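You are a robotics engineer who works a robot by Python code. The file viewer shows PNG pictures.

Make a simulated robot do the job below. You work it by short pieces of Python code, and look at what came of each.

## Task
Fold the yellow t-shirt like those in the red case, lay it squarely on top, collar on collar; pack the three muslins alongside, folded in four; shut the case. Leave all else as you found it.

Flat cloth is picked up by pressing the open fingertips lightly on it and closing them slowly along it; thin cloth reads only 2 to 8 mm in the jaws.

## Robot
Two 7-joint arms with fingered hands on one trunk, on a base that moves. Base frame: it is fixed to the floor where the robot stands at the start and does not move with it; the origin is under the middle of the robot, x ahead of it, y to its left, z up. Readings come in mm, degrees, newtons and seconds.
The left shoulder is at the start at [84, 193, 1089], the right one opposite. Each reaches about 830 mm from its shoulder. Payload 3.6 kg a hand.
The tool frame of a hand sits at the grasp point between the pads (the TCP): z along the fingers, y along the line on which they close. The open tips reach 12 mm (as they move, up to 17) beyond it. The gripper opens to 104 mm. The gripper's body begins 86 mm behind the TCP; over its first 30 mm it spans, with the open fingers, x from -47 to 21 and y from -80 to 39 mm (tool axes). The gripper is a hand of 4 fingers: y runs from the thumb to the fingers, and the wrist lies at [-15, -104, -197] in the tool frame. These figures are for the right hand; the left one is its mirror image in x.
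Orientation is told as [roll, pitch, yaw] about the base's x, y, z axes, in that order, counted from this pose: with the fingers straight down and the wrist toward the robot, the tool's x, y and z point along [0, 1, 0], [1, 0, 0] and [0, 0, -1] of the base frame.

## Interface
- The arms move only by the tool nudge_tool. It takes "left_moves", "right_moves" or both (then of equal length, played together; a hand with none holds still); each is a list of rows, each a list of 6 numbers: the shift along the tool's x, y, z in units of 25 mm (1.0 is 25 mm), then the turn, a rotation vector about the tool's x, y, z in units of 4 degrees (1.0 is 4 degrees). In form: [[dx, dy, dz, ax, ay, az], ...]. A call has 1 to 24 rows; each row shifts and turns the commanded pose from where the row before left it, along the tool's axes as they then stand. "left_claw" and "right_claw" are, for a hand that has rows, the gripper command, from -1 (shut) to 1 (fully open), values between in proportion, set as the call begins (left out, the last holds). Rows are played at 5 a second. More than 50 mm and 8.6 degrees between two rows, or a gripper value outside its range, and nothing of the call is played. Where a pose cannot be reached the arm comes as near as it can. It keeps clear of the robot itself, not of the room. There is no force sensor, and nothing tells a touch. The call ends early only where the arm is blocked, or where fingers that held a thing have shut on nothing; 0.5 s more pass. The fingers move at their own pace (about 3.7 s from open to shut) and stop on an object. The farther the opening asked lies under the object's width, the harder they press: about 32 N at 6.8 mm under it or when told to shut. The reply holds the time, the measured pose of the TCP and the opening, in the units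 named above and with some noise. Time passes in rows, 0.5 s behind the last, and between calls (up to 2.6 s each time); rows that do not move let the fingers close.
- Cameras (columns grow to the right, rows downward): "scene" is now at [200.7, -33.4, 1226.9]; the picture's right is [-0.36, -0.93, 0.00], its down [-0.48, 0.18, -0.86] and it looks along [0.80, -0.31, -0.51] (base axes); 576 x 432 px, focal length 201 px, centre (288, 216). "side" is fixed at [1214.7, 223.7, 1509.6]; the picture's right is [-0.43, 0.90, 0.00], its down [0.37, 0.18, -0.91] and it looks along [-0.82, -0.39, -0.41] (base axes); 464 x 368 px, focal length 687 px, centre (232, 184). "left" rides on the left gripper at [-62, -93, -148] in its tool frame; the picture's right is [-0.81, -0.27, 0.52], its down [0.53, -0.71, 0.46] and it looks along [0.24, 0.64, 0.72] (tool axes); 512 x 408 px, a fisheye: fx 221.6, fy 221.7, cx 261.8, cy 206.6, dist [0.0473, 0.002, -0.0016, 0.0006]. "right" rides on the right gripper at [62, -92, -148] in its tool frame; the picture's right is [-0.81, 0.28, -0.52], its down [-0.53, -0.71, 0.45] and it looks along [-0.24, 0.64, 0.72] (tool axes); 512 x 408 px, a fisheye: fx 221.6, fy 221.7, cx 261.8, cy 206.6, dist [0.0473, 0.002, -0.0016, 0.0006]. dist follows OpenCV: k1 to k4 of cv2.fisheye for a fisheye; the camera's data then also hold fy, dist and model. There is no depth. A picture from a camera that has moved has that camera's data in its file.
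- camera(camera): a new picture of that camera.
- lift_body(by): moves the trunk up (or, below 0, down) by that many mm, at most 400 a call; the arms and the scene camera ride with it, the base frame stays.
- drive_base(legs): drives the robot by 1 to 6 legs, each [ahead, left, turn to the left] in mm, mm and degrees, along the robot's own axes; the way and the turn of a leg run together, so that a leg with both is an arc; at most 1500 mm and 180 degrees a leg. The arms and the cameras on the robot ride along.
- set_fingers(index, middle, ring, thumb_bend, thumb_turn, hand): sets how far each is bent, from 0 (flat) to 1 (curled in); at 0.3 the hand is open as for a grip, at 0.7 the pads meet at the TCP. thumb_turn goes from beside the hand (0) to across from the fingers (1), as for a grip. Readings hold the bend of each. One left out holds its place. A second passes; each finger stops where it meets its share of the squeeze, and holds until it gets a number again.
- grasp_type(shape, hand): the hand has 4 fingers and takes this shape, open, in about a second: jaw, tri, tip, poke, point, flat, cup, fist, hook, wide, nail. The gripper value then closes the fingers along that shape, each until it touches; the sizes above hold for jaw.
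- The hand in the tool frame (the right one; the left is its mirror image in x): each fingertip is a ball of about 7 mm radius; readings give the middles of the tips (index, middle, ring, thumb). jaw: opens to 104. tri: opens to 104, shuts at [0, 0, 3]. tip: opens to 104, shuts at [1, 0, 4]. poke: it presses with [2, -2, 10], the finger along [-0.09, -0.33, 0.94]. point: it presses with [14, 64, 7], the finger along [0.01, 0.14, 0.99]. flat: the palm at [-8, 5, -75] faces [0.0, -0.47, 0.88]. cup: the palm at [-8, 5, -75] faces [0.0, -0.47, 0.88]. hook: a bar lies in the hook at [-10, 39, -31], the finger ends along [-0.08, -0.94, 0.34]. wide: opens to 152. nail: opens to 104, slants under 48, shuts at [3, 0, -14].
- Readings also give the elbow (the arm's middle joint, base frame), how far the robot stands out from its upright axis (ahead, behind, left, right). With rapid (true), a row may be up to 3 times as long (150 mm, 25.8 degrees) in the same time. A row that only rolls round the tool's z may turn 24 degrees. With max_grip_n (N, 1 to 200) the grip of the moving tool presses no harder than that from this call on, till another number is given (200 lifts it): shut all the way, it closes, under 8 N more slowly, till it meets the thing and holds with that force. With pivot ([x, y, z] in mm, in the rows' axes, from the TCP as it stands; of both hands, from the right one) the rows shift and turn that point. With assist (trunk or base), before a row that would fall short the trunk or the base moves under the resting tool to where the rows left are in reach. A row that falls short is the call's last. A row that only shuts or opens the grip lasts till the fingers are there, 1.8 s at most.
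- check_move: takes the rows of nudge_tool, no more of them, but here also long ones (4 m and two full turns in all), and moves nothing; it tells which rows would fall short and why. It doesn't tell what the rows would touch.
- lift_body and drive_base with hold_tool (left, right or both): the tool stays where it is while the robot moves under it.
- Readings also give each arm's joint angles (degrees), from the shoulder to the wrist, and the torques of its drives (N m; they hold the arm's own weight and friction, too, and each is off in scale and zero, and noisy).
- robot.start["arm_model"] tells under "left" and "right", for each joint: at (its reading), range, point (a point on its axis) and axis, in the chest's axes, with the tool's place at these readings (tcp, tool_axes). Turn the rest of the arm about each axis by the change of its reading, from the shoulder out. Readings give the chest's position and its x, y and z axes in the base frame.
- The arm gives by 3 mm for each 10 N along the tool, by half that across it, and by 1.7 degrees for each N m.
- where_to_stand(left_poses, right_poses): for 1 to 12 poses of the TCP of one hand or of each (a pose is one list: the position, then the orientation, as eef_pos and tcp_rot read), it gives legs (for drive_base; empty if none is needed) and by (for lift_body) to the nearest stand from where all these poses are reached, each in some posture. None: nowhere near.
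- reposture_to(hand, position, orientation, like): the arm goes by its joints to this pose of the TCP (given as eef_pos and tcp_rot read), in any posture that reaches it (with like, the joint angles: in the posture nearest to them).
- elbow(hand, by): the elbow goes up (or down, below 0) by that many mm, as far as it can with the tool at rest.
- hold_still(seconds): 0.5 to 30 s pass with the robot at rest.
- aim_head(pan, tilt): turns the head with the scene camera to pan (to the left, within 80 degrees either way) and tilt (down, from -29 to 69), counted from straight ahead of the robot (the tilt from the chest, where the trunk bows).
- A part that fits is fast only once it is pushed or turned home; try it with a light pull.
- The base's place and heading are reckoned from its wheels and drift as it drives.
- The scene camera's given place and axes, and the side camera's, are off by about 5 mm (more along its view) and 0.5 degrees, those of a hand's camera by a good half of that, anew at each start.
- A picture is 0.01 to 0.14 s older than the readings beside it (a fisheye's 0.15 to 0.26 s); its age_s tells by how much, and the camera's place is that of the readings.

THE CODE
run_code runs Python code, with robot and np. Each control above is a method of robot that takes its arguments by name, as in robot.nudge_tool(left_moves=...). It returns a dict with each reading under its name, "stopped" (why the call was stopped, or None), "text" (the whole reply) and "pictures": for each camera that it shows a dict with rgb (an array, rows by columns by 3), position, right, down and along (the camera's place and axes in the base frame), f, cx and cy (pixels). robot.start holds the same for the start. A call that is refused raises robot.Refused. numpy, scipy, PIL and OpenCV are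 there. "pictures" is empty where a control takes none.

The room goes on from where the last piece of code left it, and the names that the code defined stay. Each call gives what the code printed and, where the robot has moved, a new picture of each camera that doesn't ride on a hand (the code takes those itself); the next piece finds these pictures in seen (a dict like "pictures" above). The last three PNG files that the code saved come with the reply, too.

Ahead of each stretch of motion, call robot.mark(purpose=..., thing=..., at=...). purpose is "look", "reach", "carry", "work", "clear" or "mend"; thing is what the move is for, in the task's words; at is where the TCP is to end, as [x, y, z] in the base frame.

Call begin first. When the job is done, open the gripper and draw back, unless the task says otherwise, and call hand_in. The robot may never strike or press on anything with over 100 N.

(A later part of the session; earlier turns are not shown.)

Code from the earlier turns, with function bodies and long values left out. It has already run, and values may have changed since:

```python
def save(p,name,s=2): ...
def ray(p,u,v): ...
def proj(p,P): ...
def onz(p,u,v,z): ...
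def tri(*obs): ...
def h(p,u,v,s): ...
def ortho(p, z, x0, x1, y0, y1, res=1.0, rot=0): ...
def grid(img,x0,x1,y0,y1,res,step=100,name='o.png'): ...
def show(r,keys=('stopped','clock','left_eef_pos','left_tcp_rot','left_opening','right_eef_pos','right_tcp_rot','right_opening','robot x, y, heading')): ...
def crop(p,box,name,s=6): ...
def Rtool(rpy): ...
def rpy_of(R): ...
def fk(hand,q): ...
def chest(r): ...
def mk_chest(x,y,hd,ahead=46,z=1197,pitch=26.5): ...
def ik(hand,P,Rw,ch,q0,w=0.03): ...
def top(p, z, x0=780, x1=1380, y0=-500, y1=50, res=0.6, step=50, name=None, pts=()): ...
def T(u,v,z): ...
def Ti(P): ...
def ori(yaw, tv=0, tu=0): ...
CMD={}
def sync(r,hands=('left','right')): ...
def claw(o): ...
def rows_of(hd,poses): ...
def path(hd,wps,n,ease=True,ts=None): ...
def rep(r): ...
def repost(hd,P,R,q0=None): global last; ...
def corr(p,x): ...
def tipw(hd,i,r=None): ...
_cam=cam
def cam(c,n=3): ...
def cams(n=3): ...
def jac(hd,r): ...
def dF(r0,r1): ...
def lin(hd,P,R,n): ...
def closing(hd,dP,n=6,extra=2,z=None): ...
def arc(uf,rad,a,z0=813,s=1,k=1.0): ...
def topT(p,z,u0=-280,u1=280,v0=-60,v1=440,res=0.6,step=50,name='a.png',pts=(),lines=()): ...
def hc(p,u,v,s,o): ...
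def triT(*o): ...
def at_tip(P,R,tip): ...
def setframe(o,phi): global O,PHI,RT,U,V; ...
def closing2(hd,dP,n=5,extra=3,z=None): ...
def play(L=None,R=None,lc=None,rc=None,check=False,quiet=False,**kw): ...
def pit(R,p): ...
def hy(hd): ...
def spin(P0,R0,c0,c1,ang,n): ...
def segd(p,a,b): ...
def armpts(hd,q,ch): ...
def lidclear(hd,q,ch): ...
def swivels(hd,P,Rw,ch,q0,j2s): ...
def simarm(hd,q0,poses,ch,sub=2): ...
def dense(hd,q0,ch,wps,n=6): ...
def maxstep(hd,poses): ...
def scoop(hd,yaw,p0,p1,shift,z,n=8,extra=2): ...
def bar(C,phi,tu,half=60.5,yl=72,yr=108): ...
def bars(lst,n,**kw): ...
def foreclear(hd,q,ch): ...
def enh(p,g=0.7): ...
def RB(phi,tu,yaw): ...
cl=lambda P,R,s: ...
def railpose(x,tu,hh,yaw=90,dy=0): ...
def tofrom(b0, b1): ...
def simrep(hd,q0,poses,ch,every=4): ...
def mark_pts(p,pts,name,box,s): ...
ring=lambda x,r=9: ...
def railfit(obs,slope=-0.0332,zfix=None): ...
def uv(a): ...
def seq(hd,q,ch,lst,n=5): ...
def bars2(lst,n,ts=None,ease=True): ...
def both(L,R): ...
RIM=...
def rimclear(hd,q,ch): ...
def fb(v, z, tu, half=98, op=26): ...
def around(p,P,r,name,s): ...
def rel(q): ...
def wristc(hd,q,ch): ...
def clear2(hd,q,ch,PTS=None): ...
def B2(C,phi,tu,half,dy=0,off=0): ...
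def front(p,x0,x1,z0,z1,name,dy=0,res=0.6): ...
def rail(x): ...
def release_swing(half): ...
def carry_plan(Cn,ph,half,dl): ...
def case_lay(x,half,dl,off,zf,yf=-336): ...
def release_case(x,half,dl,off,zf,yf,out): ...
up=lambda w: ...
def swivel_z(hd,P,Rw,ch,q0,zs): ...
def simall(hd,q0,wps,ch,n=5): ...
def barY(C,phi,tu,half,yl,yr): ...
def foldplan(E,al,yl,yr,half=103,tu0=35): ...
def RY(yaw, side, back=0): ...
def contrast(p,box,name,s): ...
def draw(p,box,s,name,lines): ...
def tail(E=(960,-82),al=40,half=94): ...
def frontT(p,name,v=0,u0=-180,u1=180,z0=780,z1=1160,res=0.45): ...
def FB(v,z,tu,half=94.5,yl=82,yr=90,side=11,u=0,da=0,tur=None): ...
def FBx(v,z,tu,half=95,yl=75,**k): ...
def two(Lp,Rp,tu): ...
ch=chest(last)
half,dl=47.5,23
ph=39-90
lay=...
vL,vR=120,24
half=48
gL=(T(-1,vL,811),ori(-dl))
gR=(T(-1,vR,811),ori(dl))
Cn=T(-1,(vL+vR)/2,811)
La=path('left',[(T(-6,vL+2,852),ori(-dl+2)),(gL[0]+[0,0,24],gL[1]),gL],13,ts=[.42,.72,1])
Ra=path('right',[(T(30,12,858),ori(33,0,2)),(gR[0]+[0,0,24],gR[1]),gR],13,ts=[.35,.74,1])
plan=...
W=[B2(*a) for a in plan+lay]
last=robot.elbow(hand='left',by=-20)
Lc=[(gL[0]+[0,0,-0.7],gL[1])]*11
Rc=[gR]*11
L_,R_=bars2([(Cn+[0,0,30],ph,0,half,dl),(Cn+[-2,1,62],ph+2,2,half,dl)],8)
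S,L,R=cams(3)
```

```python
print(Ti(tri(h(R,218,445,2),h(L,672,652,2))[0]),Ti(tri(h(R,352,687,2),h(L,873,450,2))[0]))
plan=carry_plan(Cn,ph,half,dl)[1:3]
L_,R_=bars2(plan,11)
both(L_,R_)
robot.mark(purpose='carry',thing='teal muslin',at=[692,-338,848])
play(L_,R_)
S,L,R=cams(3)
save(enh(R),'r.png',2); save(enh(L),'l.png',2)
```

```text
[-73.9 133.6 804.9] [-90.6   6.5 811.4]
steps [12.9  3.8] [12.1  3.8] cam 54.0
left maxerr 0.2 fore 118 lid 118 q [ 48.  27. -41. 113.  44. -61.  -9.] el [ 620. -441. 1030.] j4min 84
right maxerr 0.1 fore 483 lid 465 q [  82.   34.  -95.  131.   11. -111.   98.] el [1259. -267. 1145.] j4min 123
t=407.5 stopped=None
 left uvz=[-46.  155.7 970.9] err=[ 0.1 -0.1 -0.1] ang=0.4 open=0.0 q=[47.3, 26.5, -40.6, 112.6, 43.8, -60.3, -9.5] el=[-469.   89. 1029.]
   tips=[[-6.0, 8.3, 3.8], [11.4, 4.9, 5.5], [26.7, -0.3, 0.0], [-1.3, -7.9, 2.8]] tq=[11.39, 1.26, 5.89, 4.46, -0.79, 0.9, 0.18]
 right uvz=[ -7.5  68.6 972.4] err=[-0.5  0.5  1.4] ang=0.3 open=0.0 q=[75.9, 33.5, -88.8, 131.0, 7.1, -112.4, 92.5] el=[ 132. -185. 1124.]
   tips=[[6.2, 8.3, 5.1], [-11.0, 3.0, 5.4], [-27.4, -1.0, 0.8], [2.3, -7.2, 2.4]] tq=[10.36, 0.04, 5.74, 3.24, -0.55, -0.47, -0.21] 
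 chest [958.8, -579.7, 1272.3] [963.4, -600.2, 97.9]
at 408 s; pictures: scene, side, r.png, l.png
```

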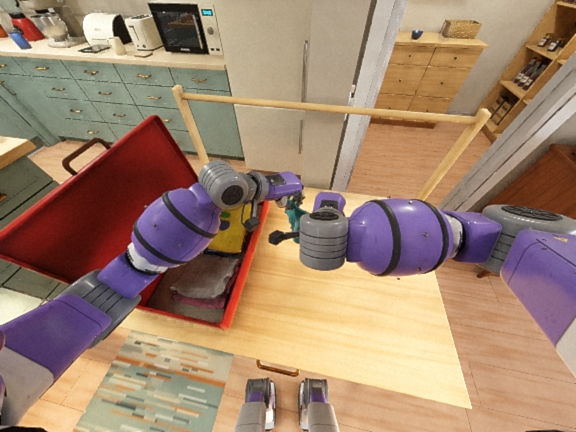

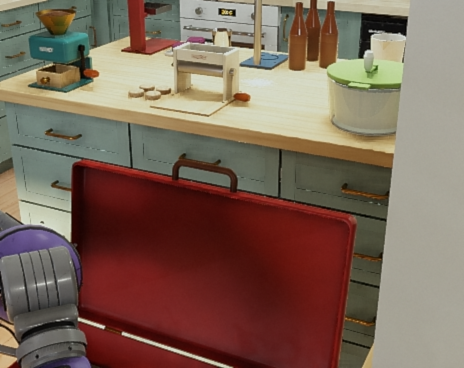

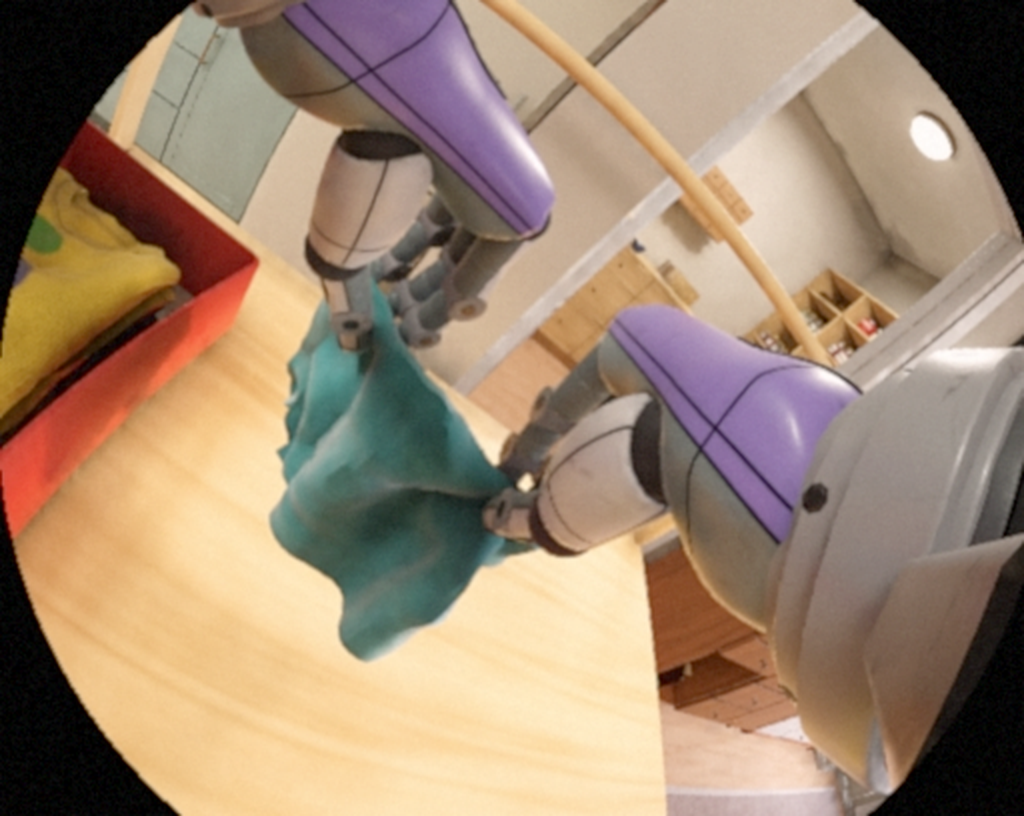

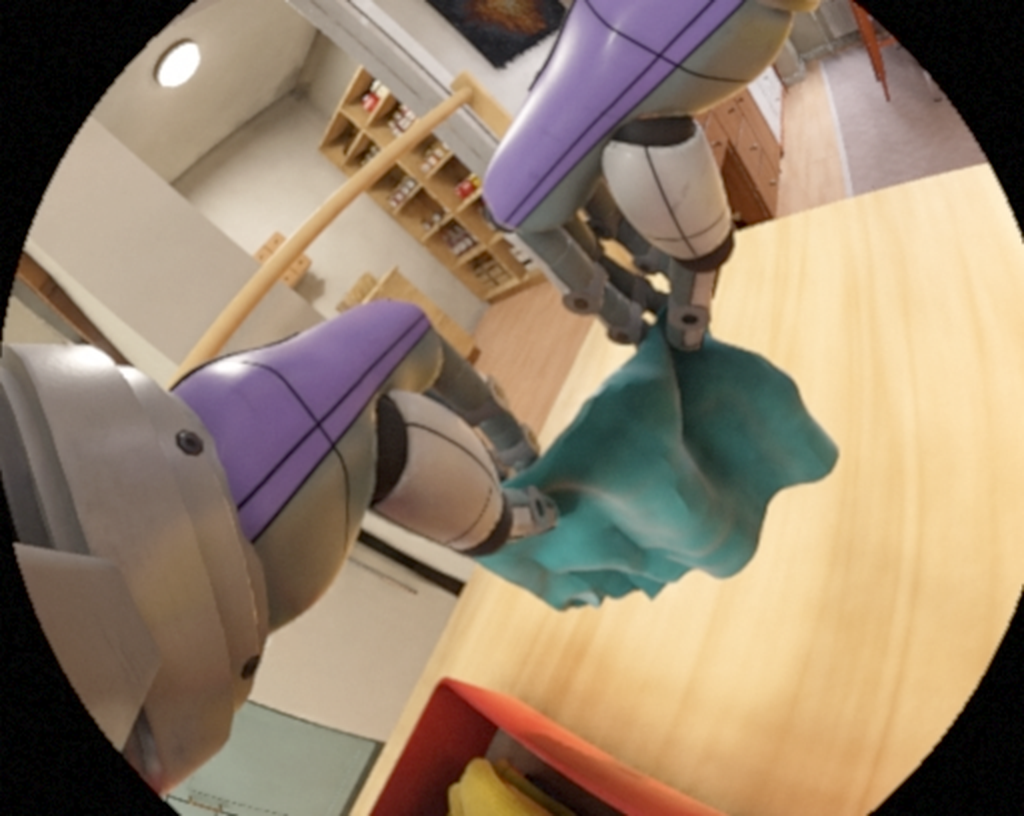

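```python
plan=[([890,-148,1003],-10,23,half+1,dl,2),([785,-155,1003],-4,23,half+1,dl,7),([708,-162,992],-3,20,half+1,dl,11),([692,-168,980],-3,20,half+1,dl,12)]
L_,R_=bars2(plan,20)
ql,qr=both(L_,R_)
cmin=min(clear2('left',q,chest(last))[1] for q,e in simarm('left',last['left_joint angles'],L_,chest(last))); print(cmin)
if cmin>=78:
    play(L_,R_)
    print(clear2('left',np.array(last['left_joint angles']),chest(last)))
    S,L,R=cams(3)
    save(enh(R),'r.png',2); save(enh(L),'l.png',2)
    top(enh(L,.55),832,520,850,-450,-120,0.4,50,'s.png')
```

```text
steps [17.9  3.9] [18.1  3.9] cam 54.0
left maxerr 0.1 fore 82 lid 82 q [ 17.  53.  -6. 123.  43. -49.  10.] el [ 516. -596. 1077.] j4min 115
right maxerr 0.2 fore 313 lid 221 q [ 84.   2. -92. 102.  13. -87.  72.] el [1088. -251. 1143.] j4min 102
82
t=412.8 stopped=None
 left uvz=[-276.2  290.4  980. ] err=[ 0.7 -0.8  0. ] ang=0.3 open=0.0 q=[16.3, 53.2, -6.2, 122.7, 42.7, -48.1, 9.9] el=[-647.   36. 1077.]
   tips=[[-6.0, 8.3, 3.8], [11.4, 4.9, 5.5], [26.7, -0.3, 0.0], [-1.3, -7.9, 2.8]] tq=[6.36, 8.9, 7.79, 3.09, -1.25, 0.76, 0.15]
 right uvz=[-204.6  226.1  980.8] err=[-0.5  0.5  0.8] ang=0.3 open=0.0 q=[84.3, 2.0, -92.8, 101.4, 12.6, -87.1, 72.9] el=[  15.  -55. 1145.]
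   tips=[[7.1, 9.6, 4.8], [-11.0, 3.0, 5.4], [-27.4, -1.0, 0.8], [3.4, -6.7, 3.0]] tq=[11.78, -1.84, 6.56, 2.25, -0.76, -0.48, -0.22] 
 chest [958.9, -580.1, 1272.9] [963.4, -600.2, 97.9]
[194, 82, 109]
at 413 s; pictures: scene, side, r.png, l.png, s.png
```

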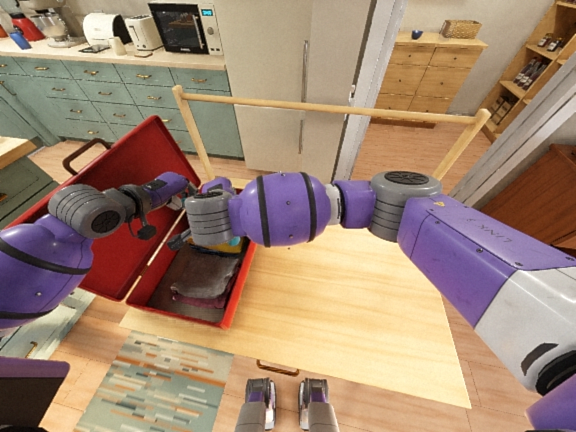

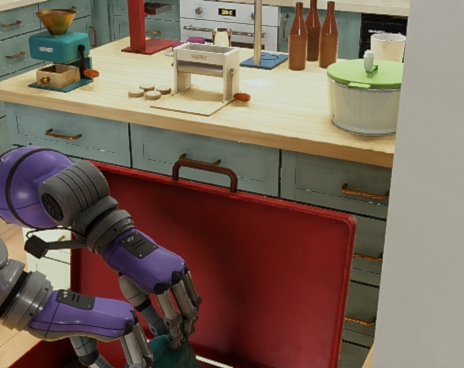

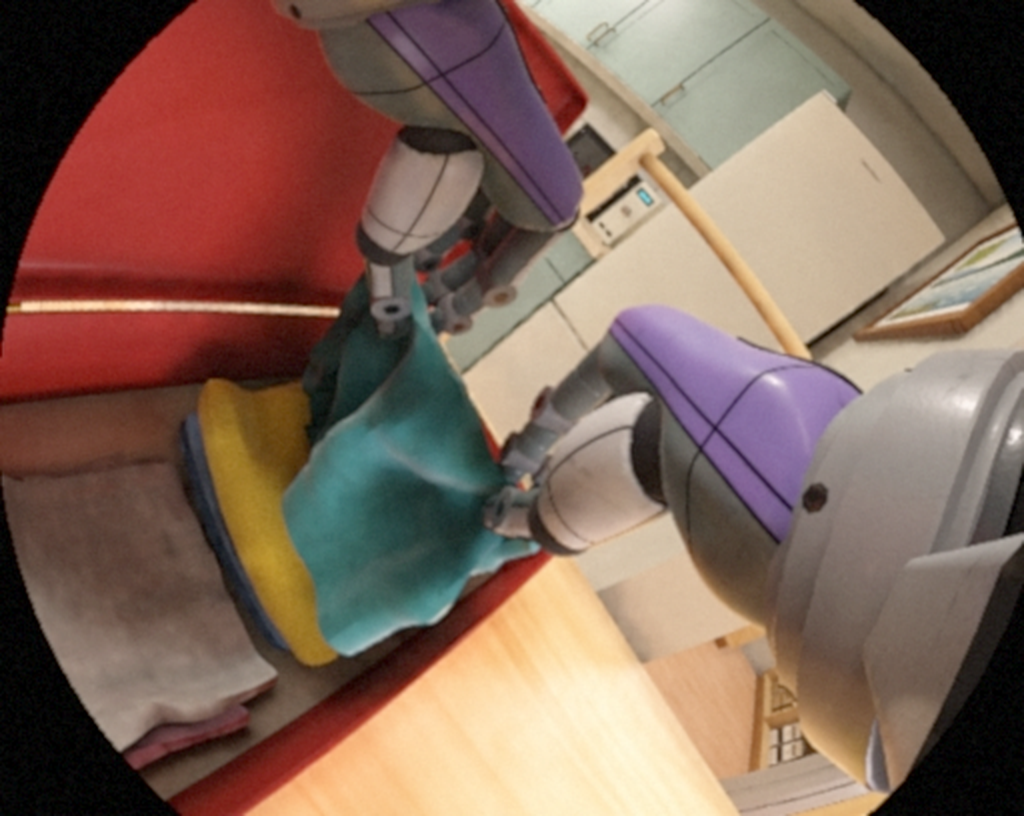

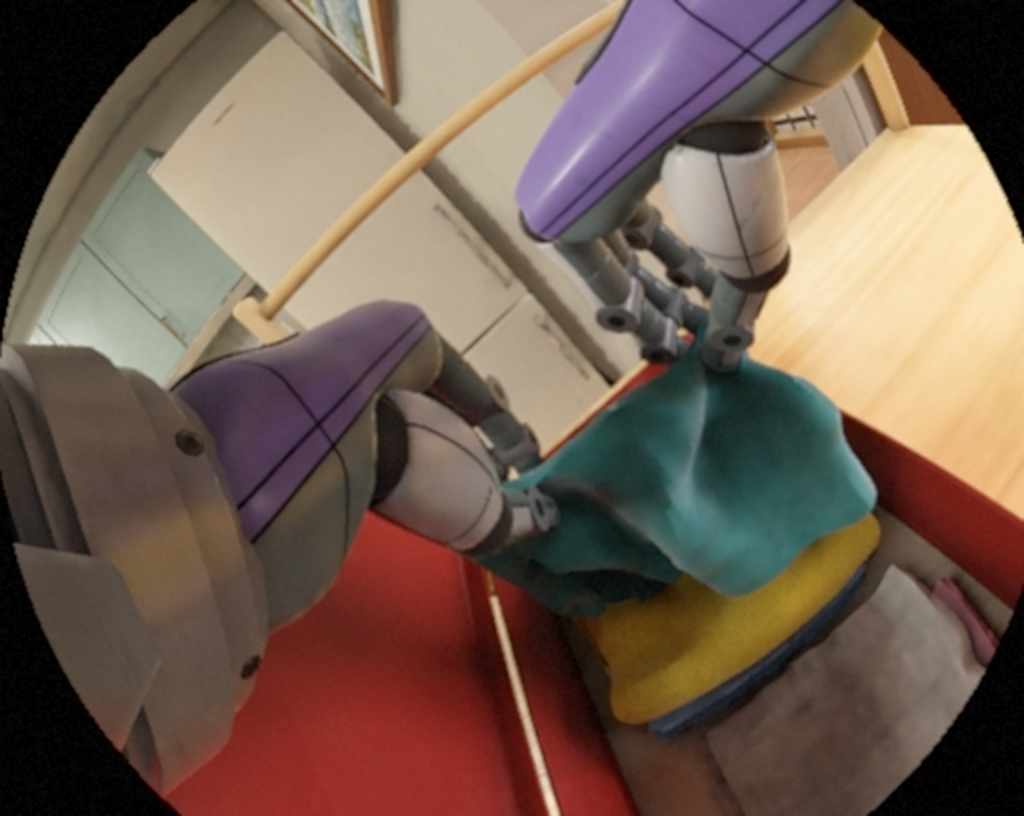

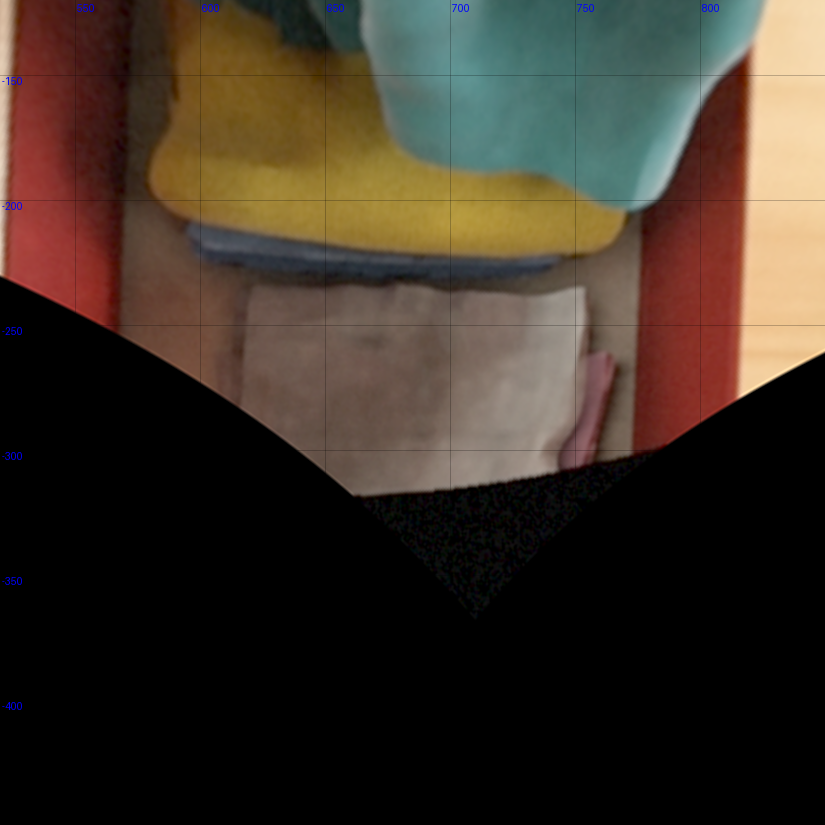

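```python
setframe((0,0),0)
print('corner',tri(h(R,345,655,2),h(L,876,500,2)))
print('bulge',tri(h(R,285,500,2),h(L,735,595,2)))
print('leftcorner',tri(h(R,312,440,2),h(L,655,600,2)))
crop(enh(R,.5),(120,130,290,340),'r.png',5); crop(enh(L,.5),(220,160,450,330),'l.png',4)
sd=_cam('side'); crop(sd,(100,290,240,368),'s.png',6)
```

```text
corner (array([ 761.2, -219.8,  877. ]), [2.2, 2.2])
bulge (array([ 680.4, -205. ,  881.3]), [0.2, 0.2])
leftcorner (array([ 646. , -162.8,  866.5]), [2.3, 2.5])
at 414 s; pictures: r.png, l.png, s.png
```

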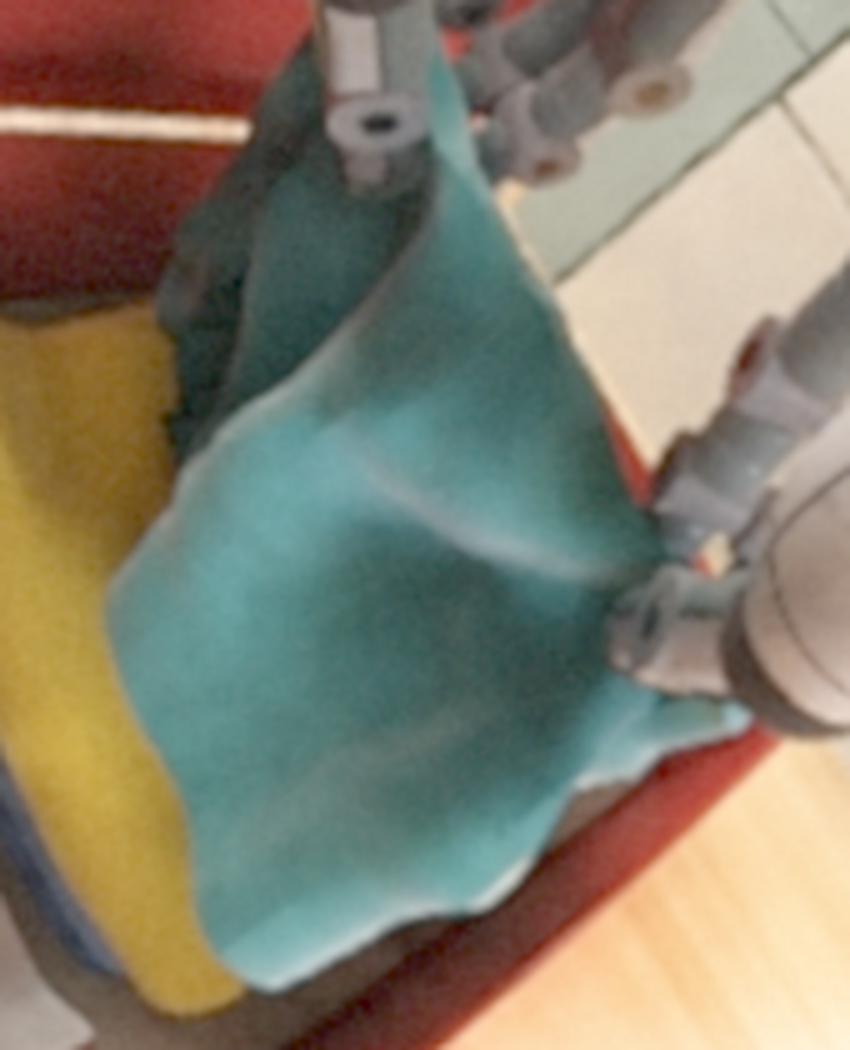

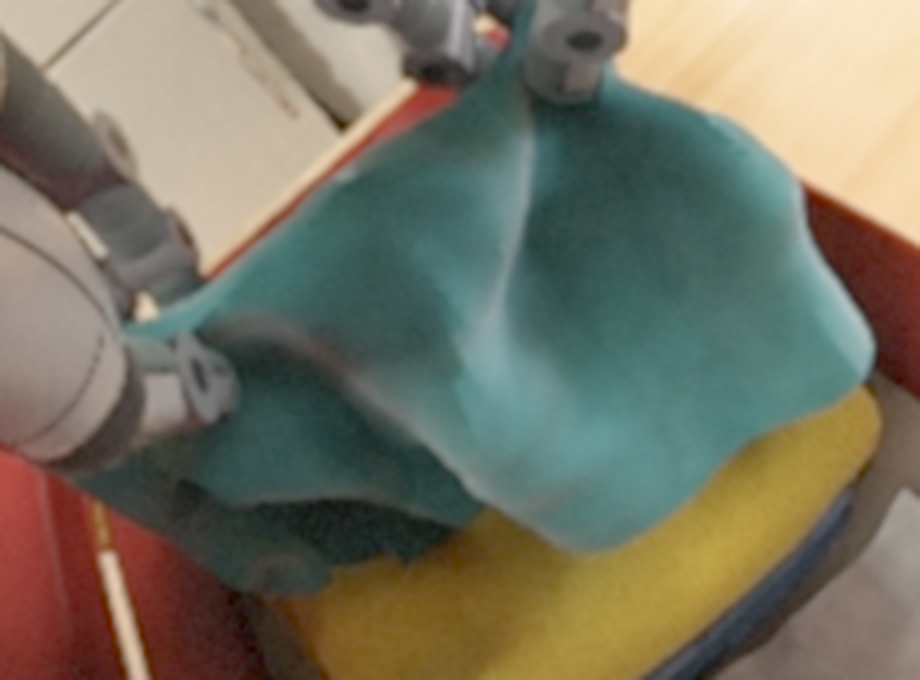

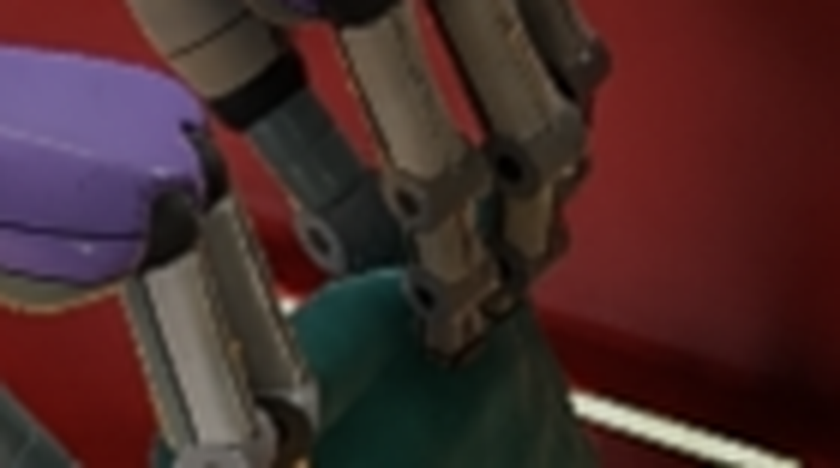

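```python
hf=half+1
lay=[([692,-135,978],-3,20,hf,dl,12),([692,-140,964],-3,20,hf,dl,12),([692,-205,958],-3,18,hf,dl,12),([691,-255,936],-3,15,hf,dl,12)]
lay2=[([690,-298,896],-3,11,hf,dl,12),([690,-324,870],-3,8,hf,dl,12),([690,-338,850],-3,6,hf,dl,12)]
W=[B2(*a) for a in lay+lay2]; ch=chest(last)
simall('left',last['left_joint angles'],[w[0] for w in W],ch); simall('right',last['right_joint angles'],[w[1] for w in W],ch)
```

```text
l 0 err 0.1 [ 25.  50. -12. 116.  43. -50.   7.] el [ 524. -564. 1068.] lid 73
   l 1 err 0.0 [ 23.  50. -12. 116.  42. -48.   7.] el [ 527. -572. 1065.] lid 73
   l 2 err 0.0 [  6.  55.  -2. 126.  41. -46.  12.] el [ 513. -631. 1086.] lid 75
   l 3 err 0.0 [ -9.  56.   6. 131.  40. -43.  12.] el [ 514. -674. 1101.] lid 91
   l 4 err 0.2 [-19.  54.   9. 131.  39. -40.   9.] el [ 523. -706. 1107.] lid 99
   l 5 err 0.1 [-24.  53.   9. 130.  38. -38.   8.] el [ 529. -720. 1110.] lid 101
   l 6 err 0.0 [-25.  53.   7. 128.  37. -37.   7.] el [ 532. -725. 1108.] lid 102
   r 0 err 0.1 [ 85.   3. -92.  96.  14. -81.  70.] el [1093. -248. 1150.] lid 
   r 1 err 0.0 [ 84.   3. -93.  96.  12. -81.  72.] el [1093. -251. 1143.] lid 
   r 2 err 0.0 [ 81.   1. -95. 104.  11. -90.  76.] el [1083. -261. 1128.] lid 
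   r 3 err 0.1 [ 77.  -1. -98. 107.   9. -95.  79.] el [1073. -275. 1108.] lid 
   r 4 err 0.2 [  71.   -3. -101.  106.    7.  -95.   83.] el [1067. -294. 1082.] lid 
   r 5 err 0.1 [  68.   -4. -103.  104.    6.  -93.   85.] el [1066. -307. 1067.] lid 
   r 6 err 0.0 [  66.   -4. -105.  103.    6.  -91.   86.] el [1066. -315. 1057.] lid
at 414 s; pictures: none, as the robot has not moved
```

```python
for off,tu in[(18,20),(20,22),(18,26)]:
    lay=[([694,-136,978],-3,tu,hf,dl,off),([694,-142,964],-3,tu,hf,dl,off),([693,-205,958],-3,tu-2,hf,dl,off-2),([691,-255,936],-3,15,hf,dl,13)]
    L_,R_=bars2(lay,18); 
    print(off,tu,min(clear2('left',q,ch)[1] for q,e in simarm('left',last['left_joint angles'],L_,ch))); both(L_,R_)
```

```text
18 20 80
steps [14.1  1.6] [14.1  1.6] cam 58.0
left maxerr 0.2 fore 80 lid 80 q [ -9.  56.   6. 131.  39. -43.  13.] el [ 516. -675. 1099.] j4min 118
right maxerr 0.2 fore 308 lid 215 q [ 77.  -1. -98. 107.  10. -94.  78.] el [1074. -274. 1108.] j4min 97
20 22 81
steps [14.1  2.2] [14.1  2.2] cam 58.0
left maxerr 0.2 fore 81 lid 81 q [ -9.  56.   6. 131.  39. -43.  13.] el [ 515. -675. 1099.] j4min 119
right maxerr 0.2 fore 308 lid 215 q [ 77.  -1. -97. 107.   9. -94.  78.] el [1074. -274. 1107.] j4min 98
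18 26 81
steps [14.1  2.2] [14.1  2.2] cam 58.0
left maxerr 0.2 fore 81 lid 81 q [ -9.  56.   6. 131.  39. -43.  13.] el [ 516. -675. 1099.] j4min 119
right maxerr 0.2 fore 308 lid 215 q [ 76.  -1. -97. 107.   9. -94.  78.] el [1075. -275. 1105.] j4min 98
at 414 s; pictures: none, as the robot has not moved
```

```python
off,tu=19,22
lay=[([694,-136,978],-3,tu,hf,dl,off),([694,-142,964],-3,tu,hf,dl,off),([693,-205,958],-3,tu-2,hf,dl,off-2),([691,-255,936],-3,15,hf,dl,13)]
L_,R_=bars2(lay,20); both(L_,R_)
robot.mark(purpose='carry',thing='teal muslin',at=[690,-338,850])
play(L_,R_)
S,L,R=cams(3)
save(enh(R,.55),'r.png',2); save(enh(L,.55),'l.png',2)
```

```text
steps [12.7  1.7] [12.7  1.7] cam 58.0
left maxerr 0.2 fore 81 lid 81 q [ -9.  56.   6. 131.  39. -43.  13.] el [ 516. -675. 1099.] j4min 119
right maxerr 0.2 fore 308 lid 215 q [ 77.  -1. -97. 107.   9. -94.  78.] el [1074. -274. 1107.] j4min 98
t=418.0 stopped=None
 left uvz=[ 642.7 -251.9  935.6] err=[ 0.6  0.5 -0.4] ang=0.3 open=0.0 q=[-9.1, 55.4, 6.5, 131.6, 38.6, -43.3, 13.2] el=[ 517. -675. 1097.]
   tips=[[-6.0, 8.3, 3.8], [11.4, 4.9, 5.5], [26.7, -0.3, 0.0], [-1.3, -7.9, 2.8]] tq=[2.78, 8.64, 6.83, 3.26, -0.95, 0.72, 0.07]
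 right uvz=[ 738.8 -257.5  937.3] err=[-1.1  0.1  1.3] ang=0.4 open=0.0 q=[76.8, -1.2, -96.9, 107.2, 9.2, -94.1, 77.6] el=[1074. -274. 1106.]
   tips=[[7.1, 9.6, 4.8], [-11.0, 3.0, 5.4], [-27.4, -1.0, 0.8], [3.4, -6.7, 3.0]] tq=[10.26, -3.22, 6.23, 3.51, -0.5, -0.39, -0.21] 
 chest [958.9, -579.5, 1272.1] [963.4, -600.2, 97.9]
at 418 s; pictures: scene, side, r.png, l.png
```

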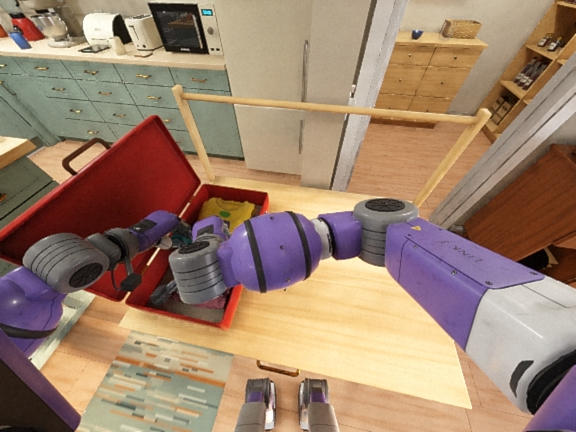

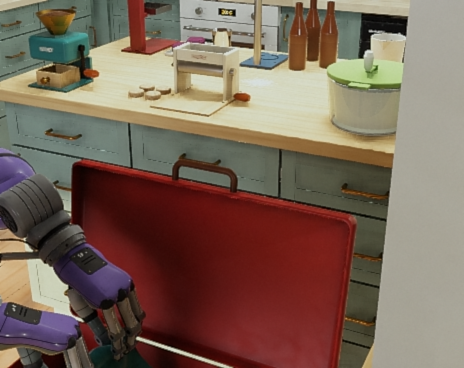

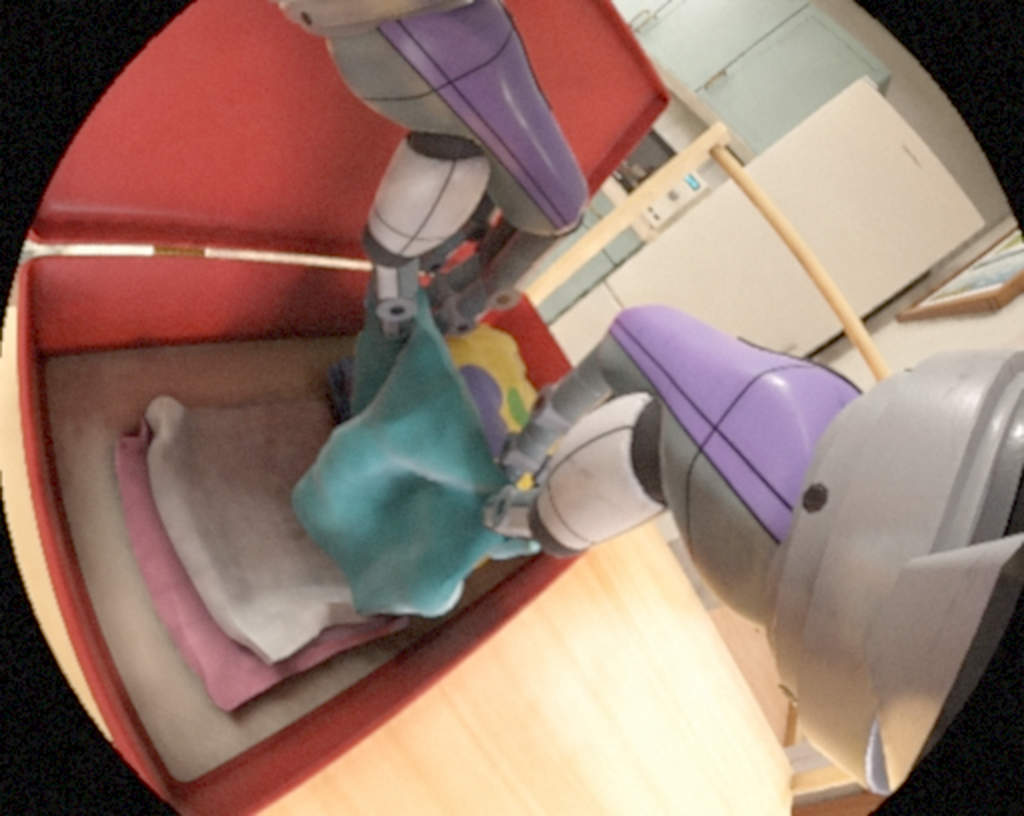

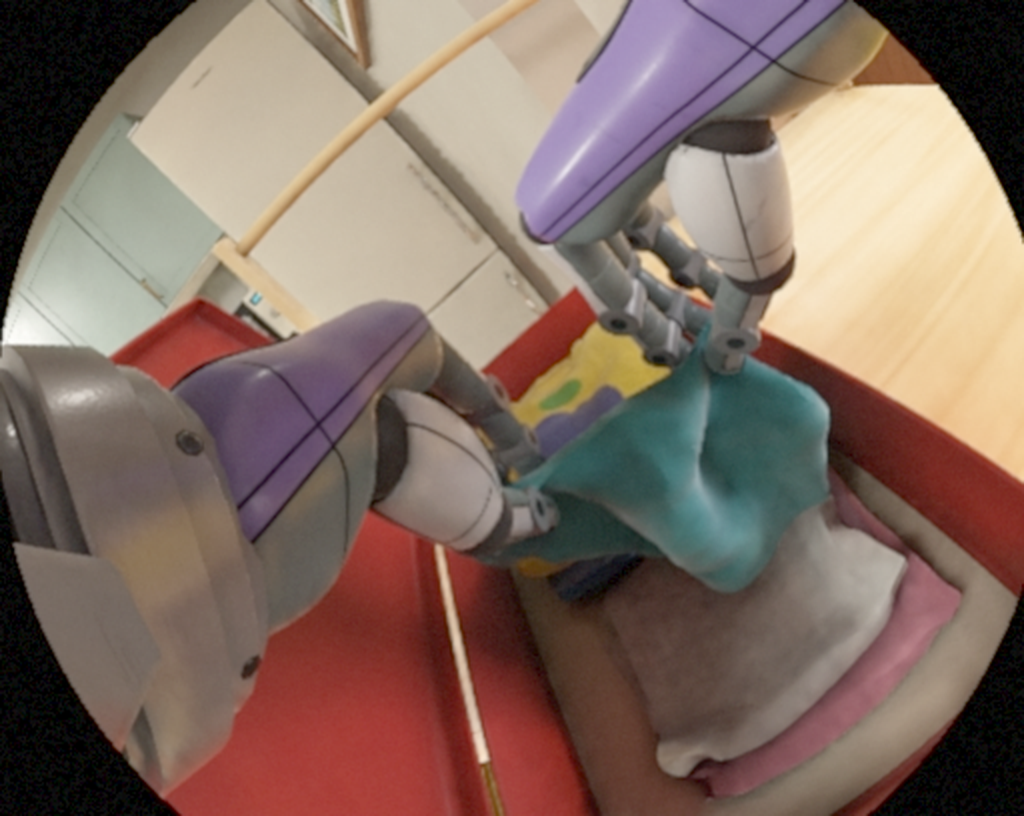

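```python
print('bulge',tri(h(R,293,500,2),h(L,730,592,2)))
print('corner',tri(h(R,357,610,2),h(L,828,495,2)))
print('white NR',tri(h(R,272,661,2),h(L,906,562,2)))
print('white NL',tri(h(R,160,398,2),h(L,672,772,2)))
print('pink NR',tri(h(R,228,711,2),h(L,960,597,2)))
crop(enh(R,.5),(120,130,290,340),'r.png',5); crop(enh(L,.5),(220,160,450,330),'l.png',4)
```

```text
bulge (array([ 678.4, -291.6,  828.7]), [0.2, 0.2])
corner (array([ 746.2, -295. ,  839.2]), [0.5, 0.5])
white NR (array([ 746.7, -344.8,  832.5]), [0.7, 0.7])
white NL (array([ 612.9, -349.9,  848.5]), [2.4, 2.8])
pink NR (array([ 757.7, -372.2,  810.5]), [1.1, 1.1])
at 418 s; pictures: r.png, l.png
```

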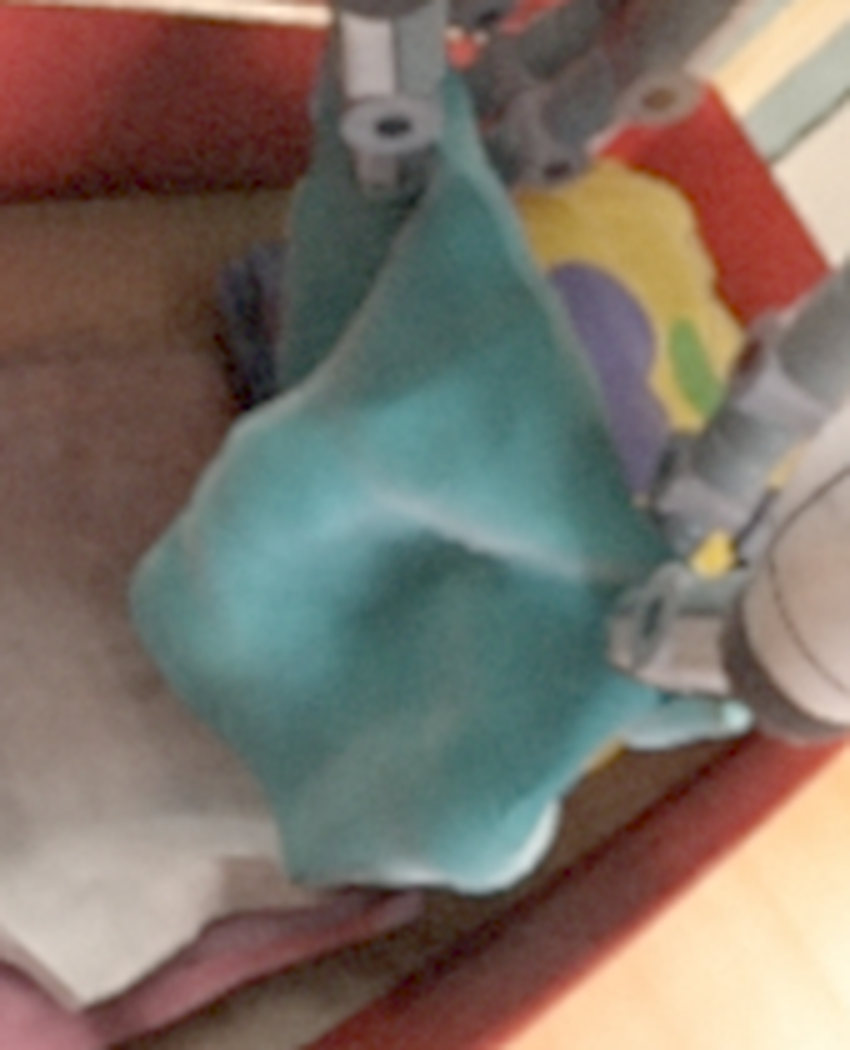

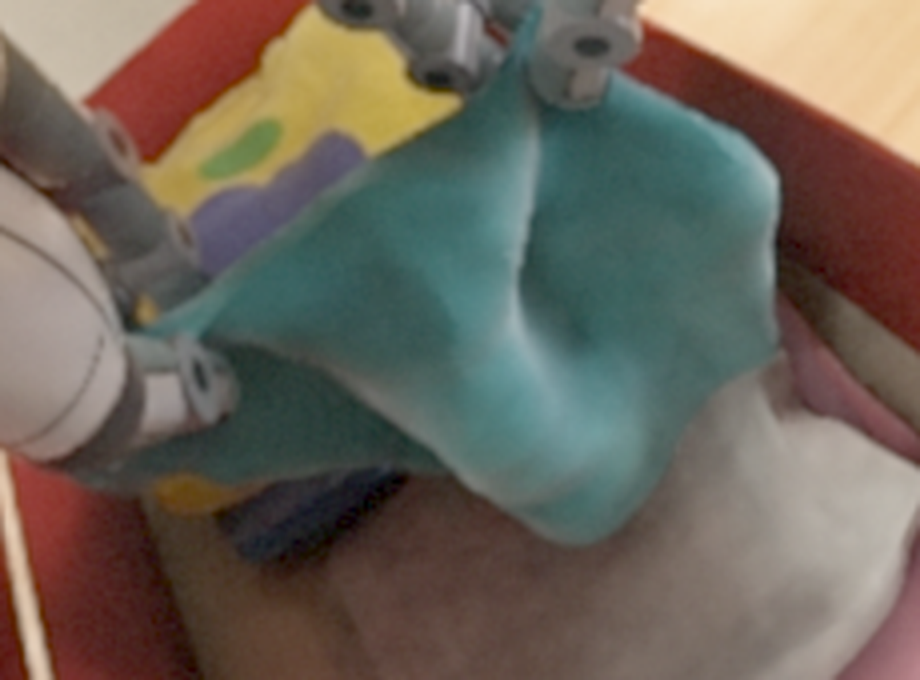

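```python
lay=[([692,-236,953],-3,18,hf,dl,16),([693,-196,953],-3,21,hf,dl,19),([693,-192,927],-3,21,hf,dl,19),([692,-245,918],-3,16,hf,dl,15),([691,-280,902],-3,13,hf,dl,13)]
L_,R_=bars2(lay,20); both(L_,R_)
cmin=min(clear2('left',q,ch)[1] for q,e in simarm('left',last['left_joint angles'],L_,ch)); print(cmin)
if cmin>=78:
    robot.mark(purpose='mend',thing='teal muslin',at=[691,-280,902])
    play(L_,R_)
    S,L,R=cams(3)
    save(enh(R,.55),'r.png',2); save(enh(L,.55),'l.png',2)
```

```text
steps [14.4  1.4] [14.4  1.4] cam 58.0
left maxerr 0.1 fore 96 lid 96 q [-15.  55.   6. 130.  36. -39.  13.] el [ 521. -694. 1102.] j4min 123
right maxerr 0.2 fore 302 lid 211 q [  72.   -2. -100.  106.    6.  -93.   80.] el [1073. -289. 1084.] j4min 101
96
t=422.6 stopped=None
 left uvz=[ 642.7 -277.1  902.1] err=[0.6 0.3 0.1] ang=0.4 open=0.0 q=[-15.4, 54.5, 6.1, 130.2, 35.7, -38.8, 12.8] el=[ 522. -695. 1100.]
   tips=[[-6.0, 8.3, 3.8], [11.4, 4.9, 5.5], [26.7, -0.3, 0.0], [-1.3, -7.9, 2.8]] tq=[3.14, 7.4, 6.23, 2.78, -1.01, 0.61, 0.04]
 right uvz=[ 739.2 -282.2  903.5] err=[-0.7  0.4  1.5] ang=0.2 open=0.0 q=[71.5, -1.8, -99.3, 105.5, 5.5, -93.4, 79.1] el=[1073. -292. 1082.]
   tips=[[7.1, 9.6, 4.8], [-11.0, 3.0, 5.4], [-27.4, -1.0, 0.8], [3.4, -6.7, 3.0]] tq=[9.97, -2.98, 5.78, 3.7, -0.41, -0.56, -0.23] 
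 chest [958.9, -579.9, 1272.6] [963.4, -600.2, 97.9]
at 423 s; pictures: scene, side, r.png, l.png
```

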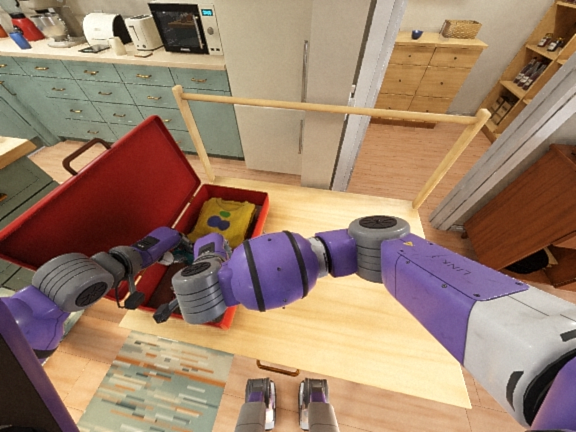

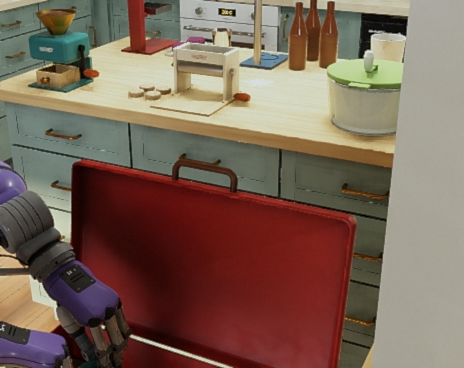

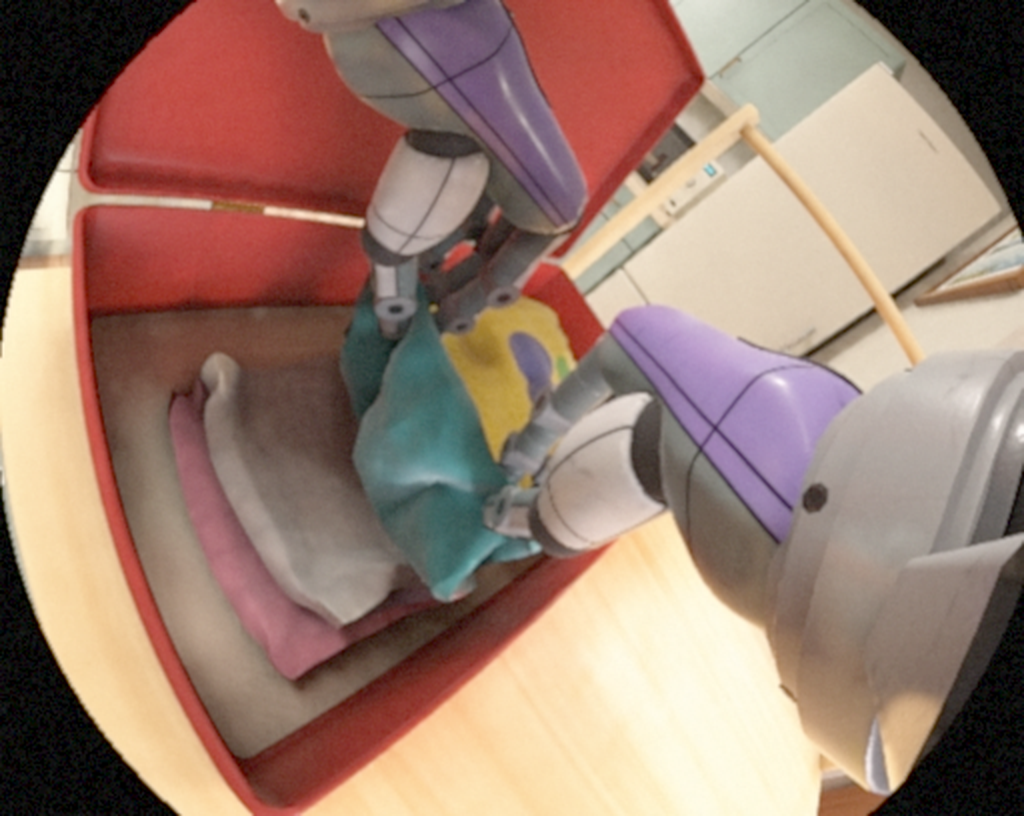

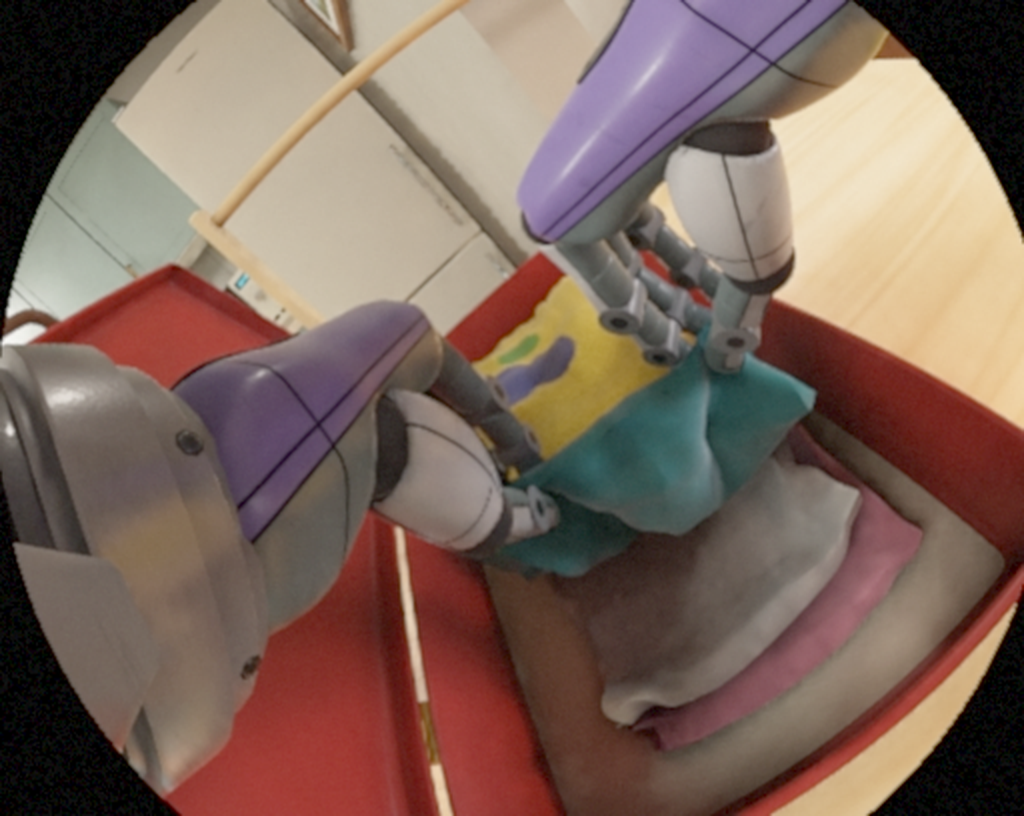

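```python
lay2=[([690,-312,884],-3,10,hf,dl,12),([690,-332,867],-3,8,hf,dl,12),([690,-342,850],-3,6,hf,dl,12)]
L_,R_=bars2(lay2,9); both(L_,R_)
robot.mark(purpose='carry',thing='teal muslin',at=[690,-342,850])
play(L_,R_)
S,L,R=cams(3)
save(enh(R,.55),'r.png',2); save(enh(L,.55),'l.png',2); top(enh(R,.55),838,520,850,-450,-120,0.4,50,'s.png')
```

```text
steps [11.7  1. ] [11.7  1. ] cam 58.0
left maxerr 0.2 fore 102 lid 90 q [-26.  54.   7. 129.  35. -35.  10.] el [ 527. -725. 1117.] j4min 129
right maxerr 0.2 fore 295 lid 208 q [  64.   -4. -103.  103.    4.  -92.   84.] el [1068. -323. 1049.] j4min 103
t=425.1 stopped=None
 left uvz=[ 642.  -339.2  849.4] err=[ 0.9  0.2 -0.6] ang=0.5 open=0.0 q=[-26.5, 54.3, 7.2, 128.7, 35.6, -34.7, 9.4] el=[ 527. -726. 1117.]
   tips=[[-6.0, 8.3, 3.8], [11.4, 4.9, 5.5], [26.7, -0.3, 0.0], [-1.3, -7.9, 2.8]] tq=[0.57, 6.37, 6.44, 3.57, -0.89, 0.66, 0.06]
 right uvz=[ 738.1 -344.4  851.1] err=[-0.8  0.2  1.1] ang=0.3 open=0.0 q=[51.8, -2.1, -93.3, 103.0, -6.4, -92.1, 71.4] el=[1082. -366. 1010.]
   tips=[[7.1, 9.6, 4.8], [-11.0, 3.0, 5.4], [-27.4, -1.0, 0.8], [3.4, -6.7, 3.0]] tq=[6.33, -4.43, 3.91, 5.68, -0.4, -0.35, -0.22] 
 chest [958.9, -579.5, 1272.0] [963.4, -600.2, 97.9]
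at 425 s; pictures: scene, side, r.png, l.png, s.png
```

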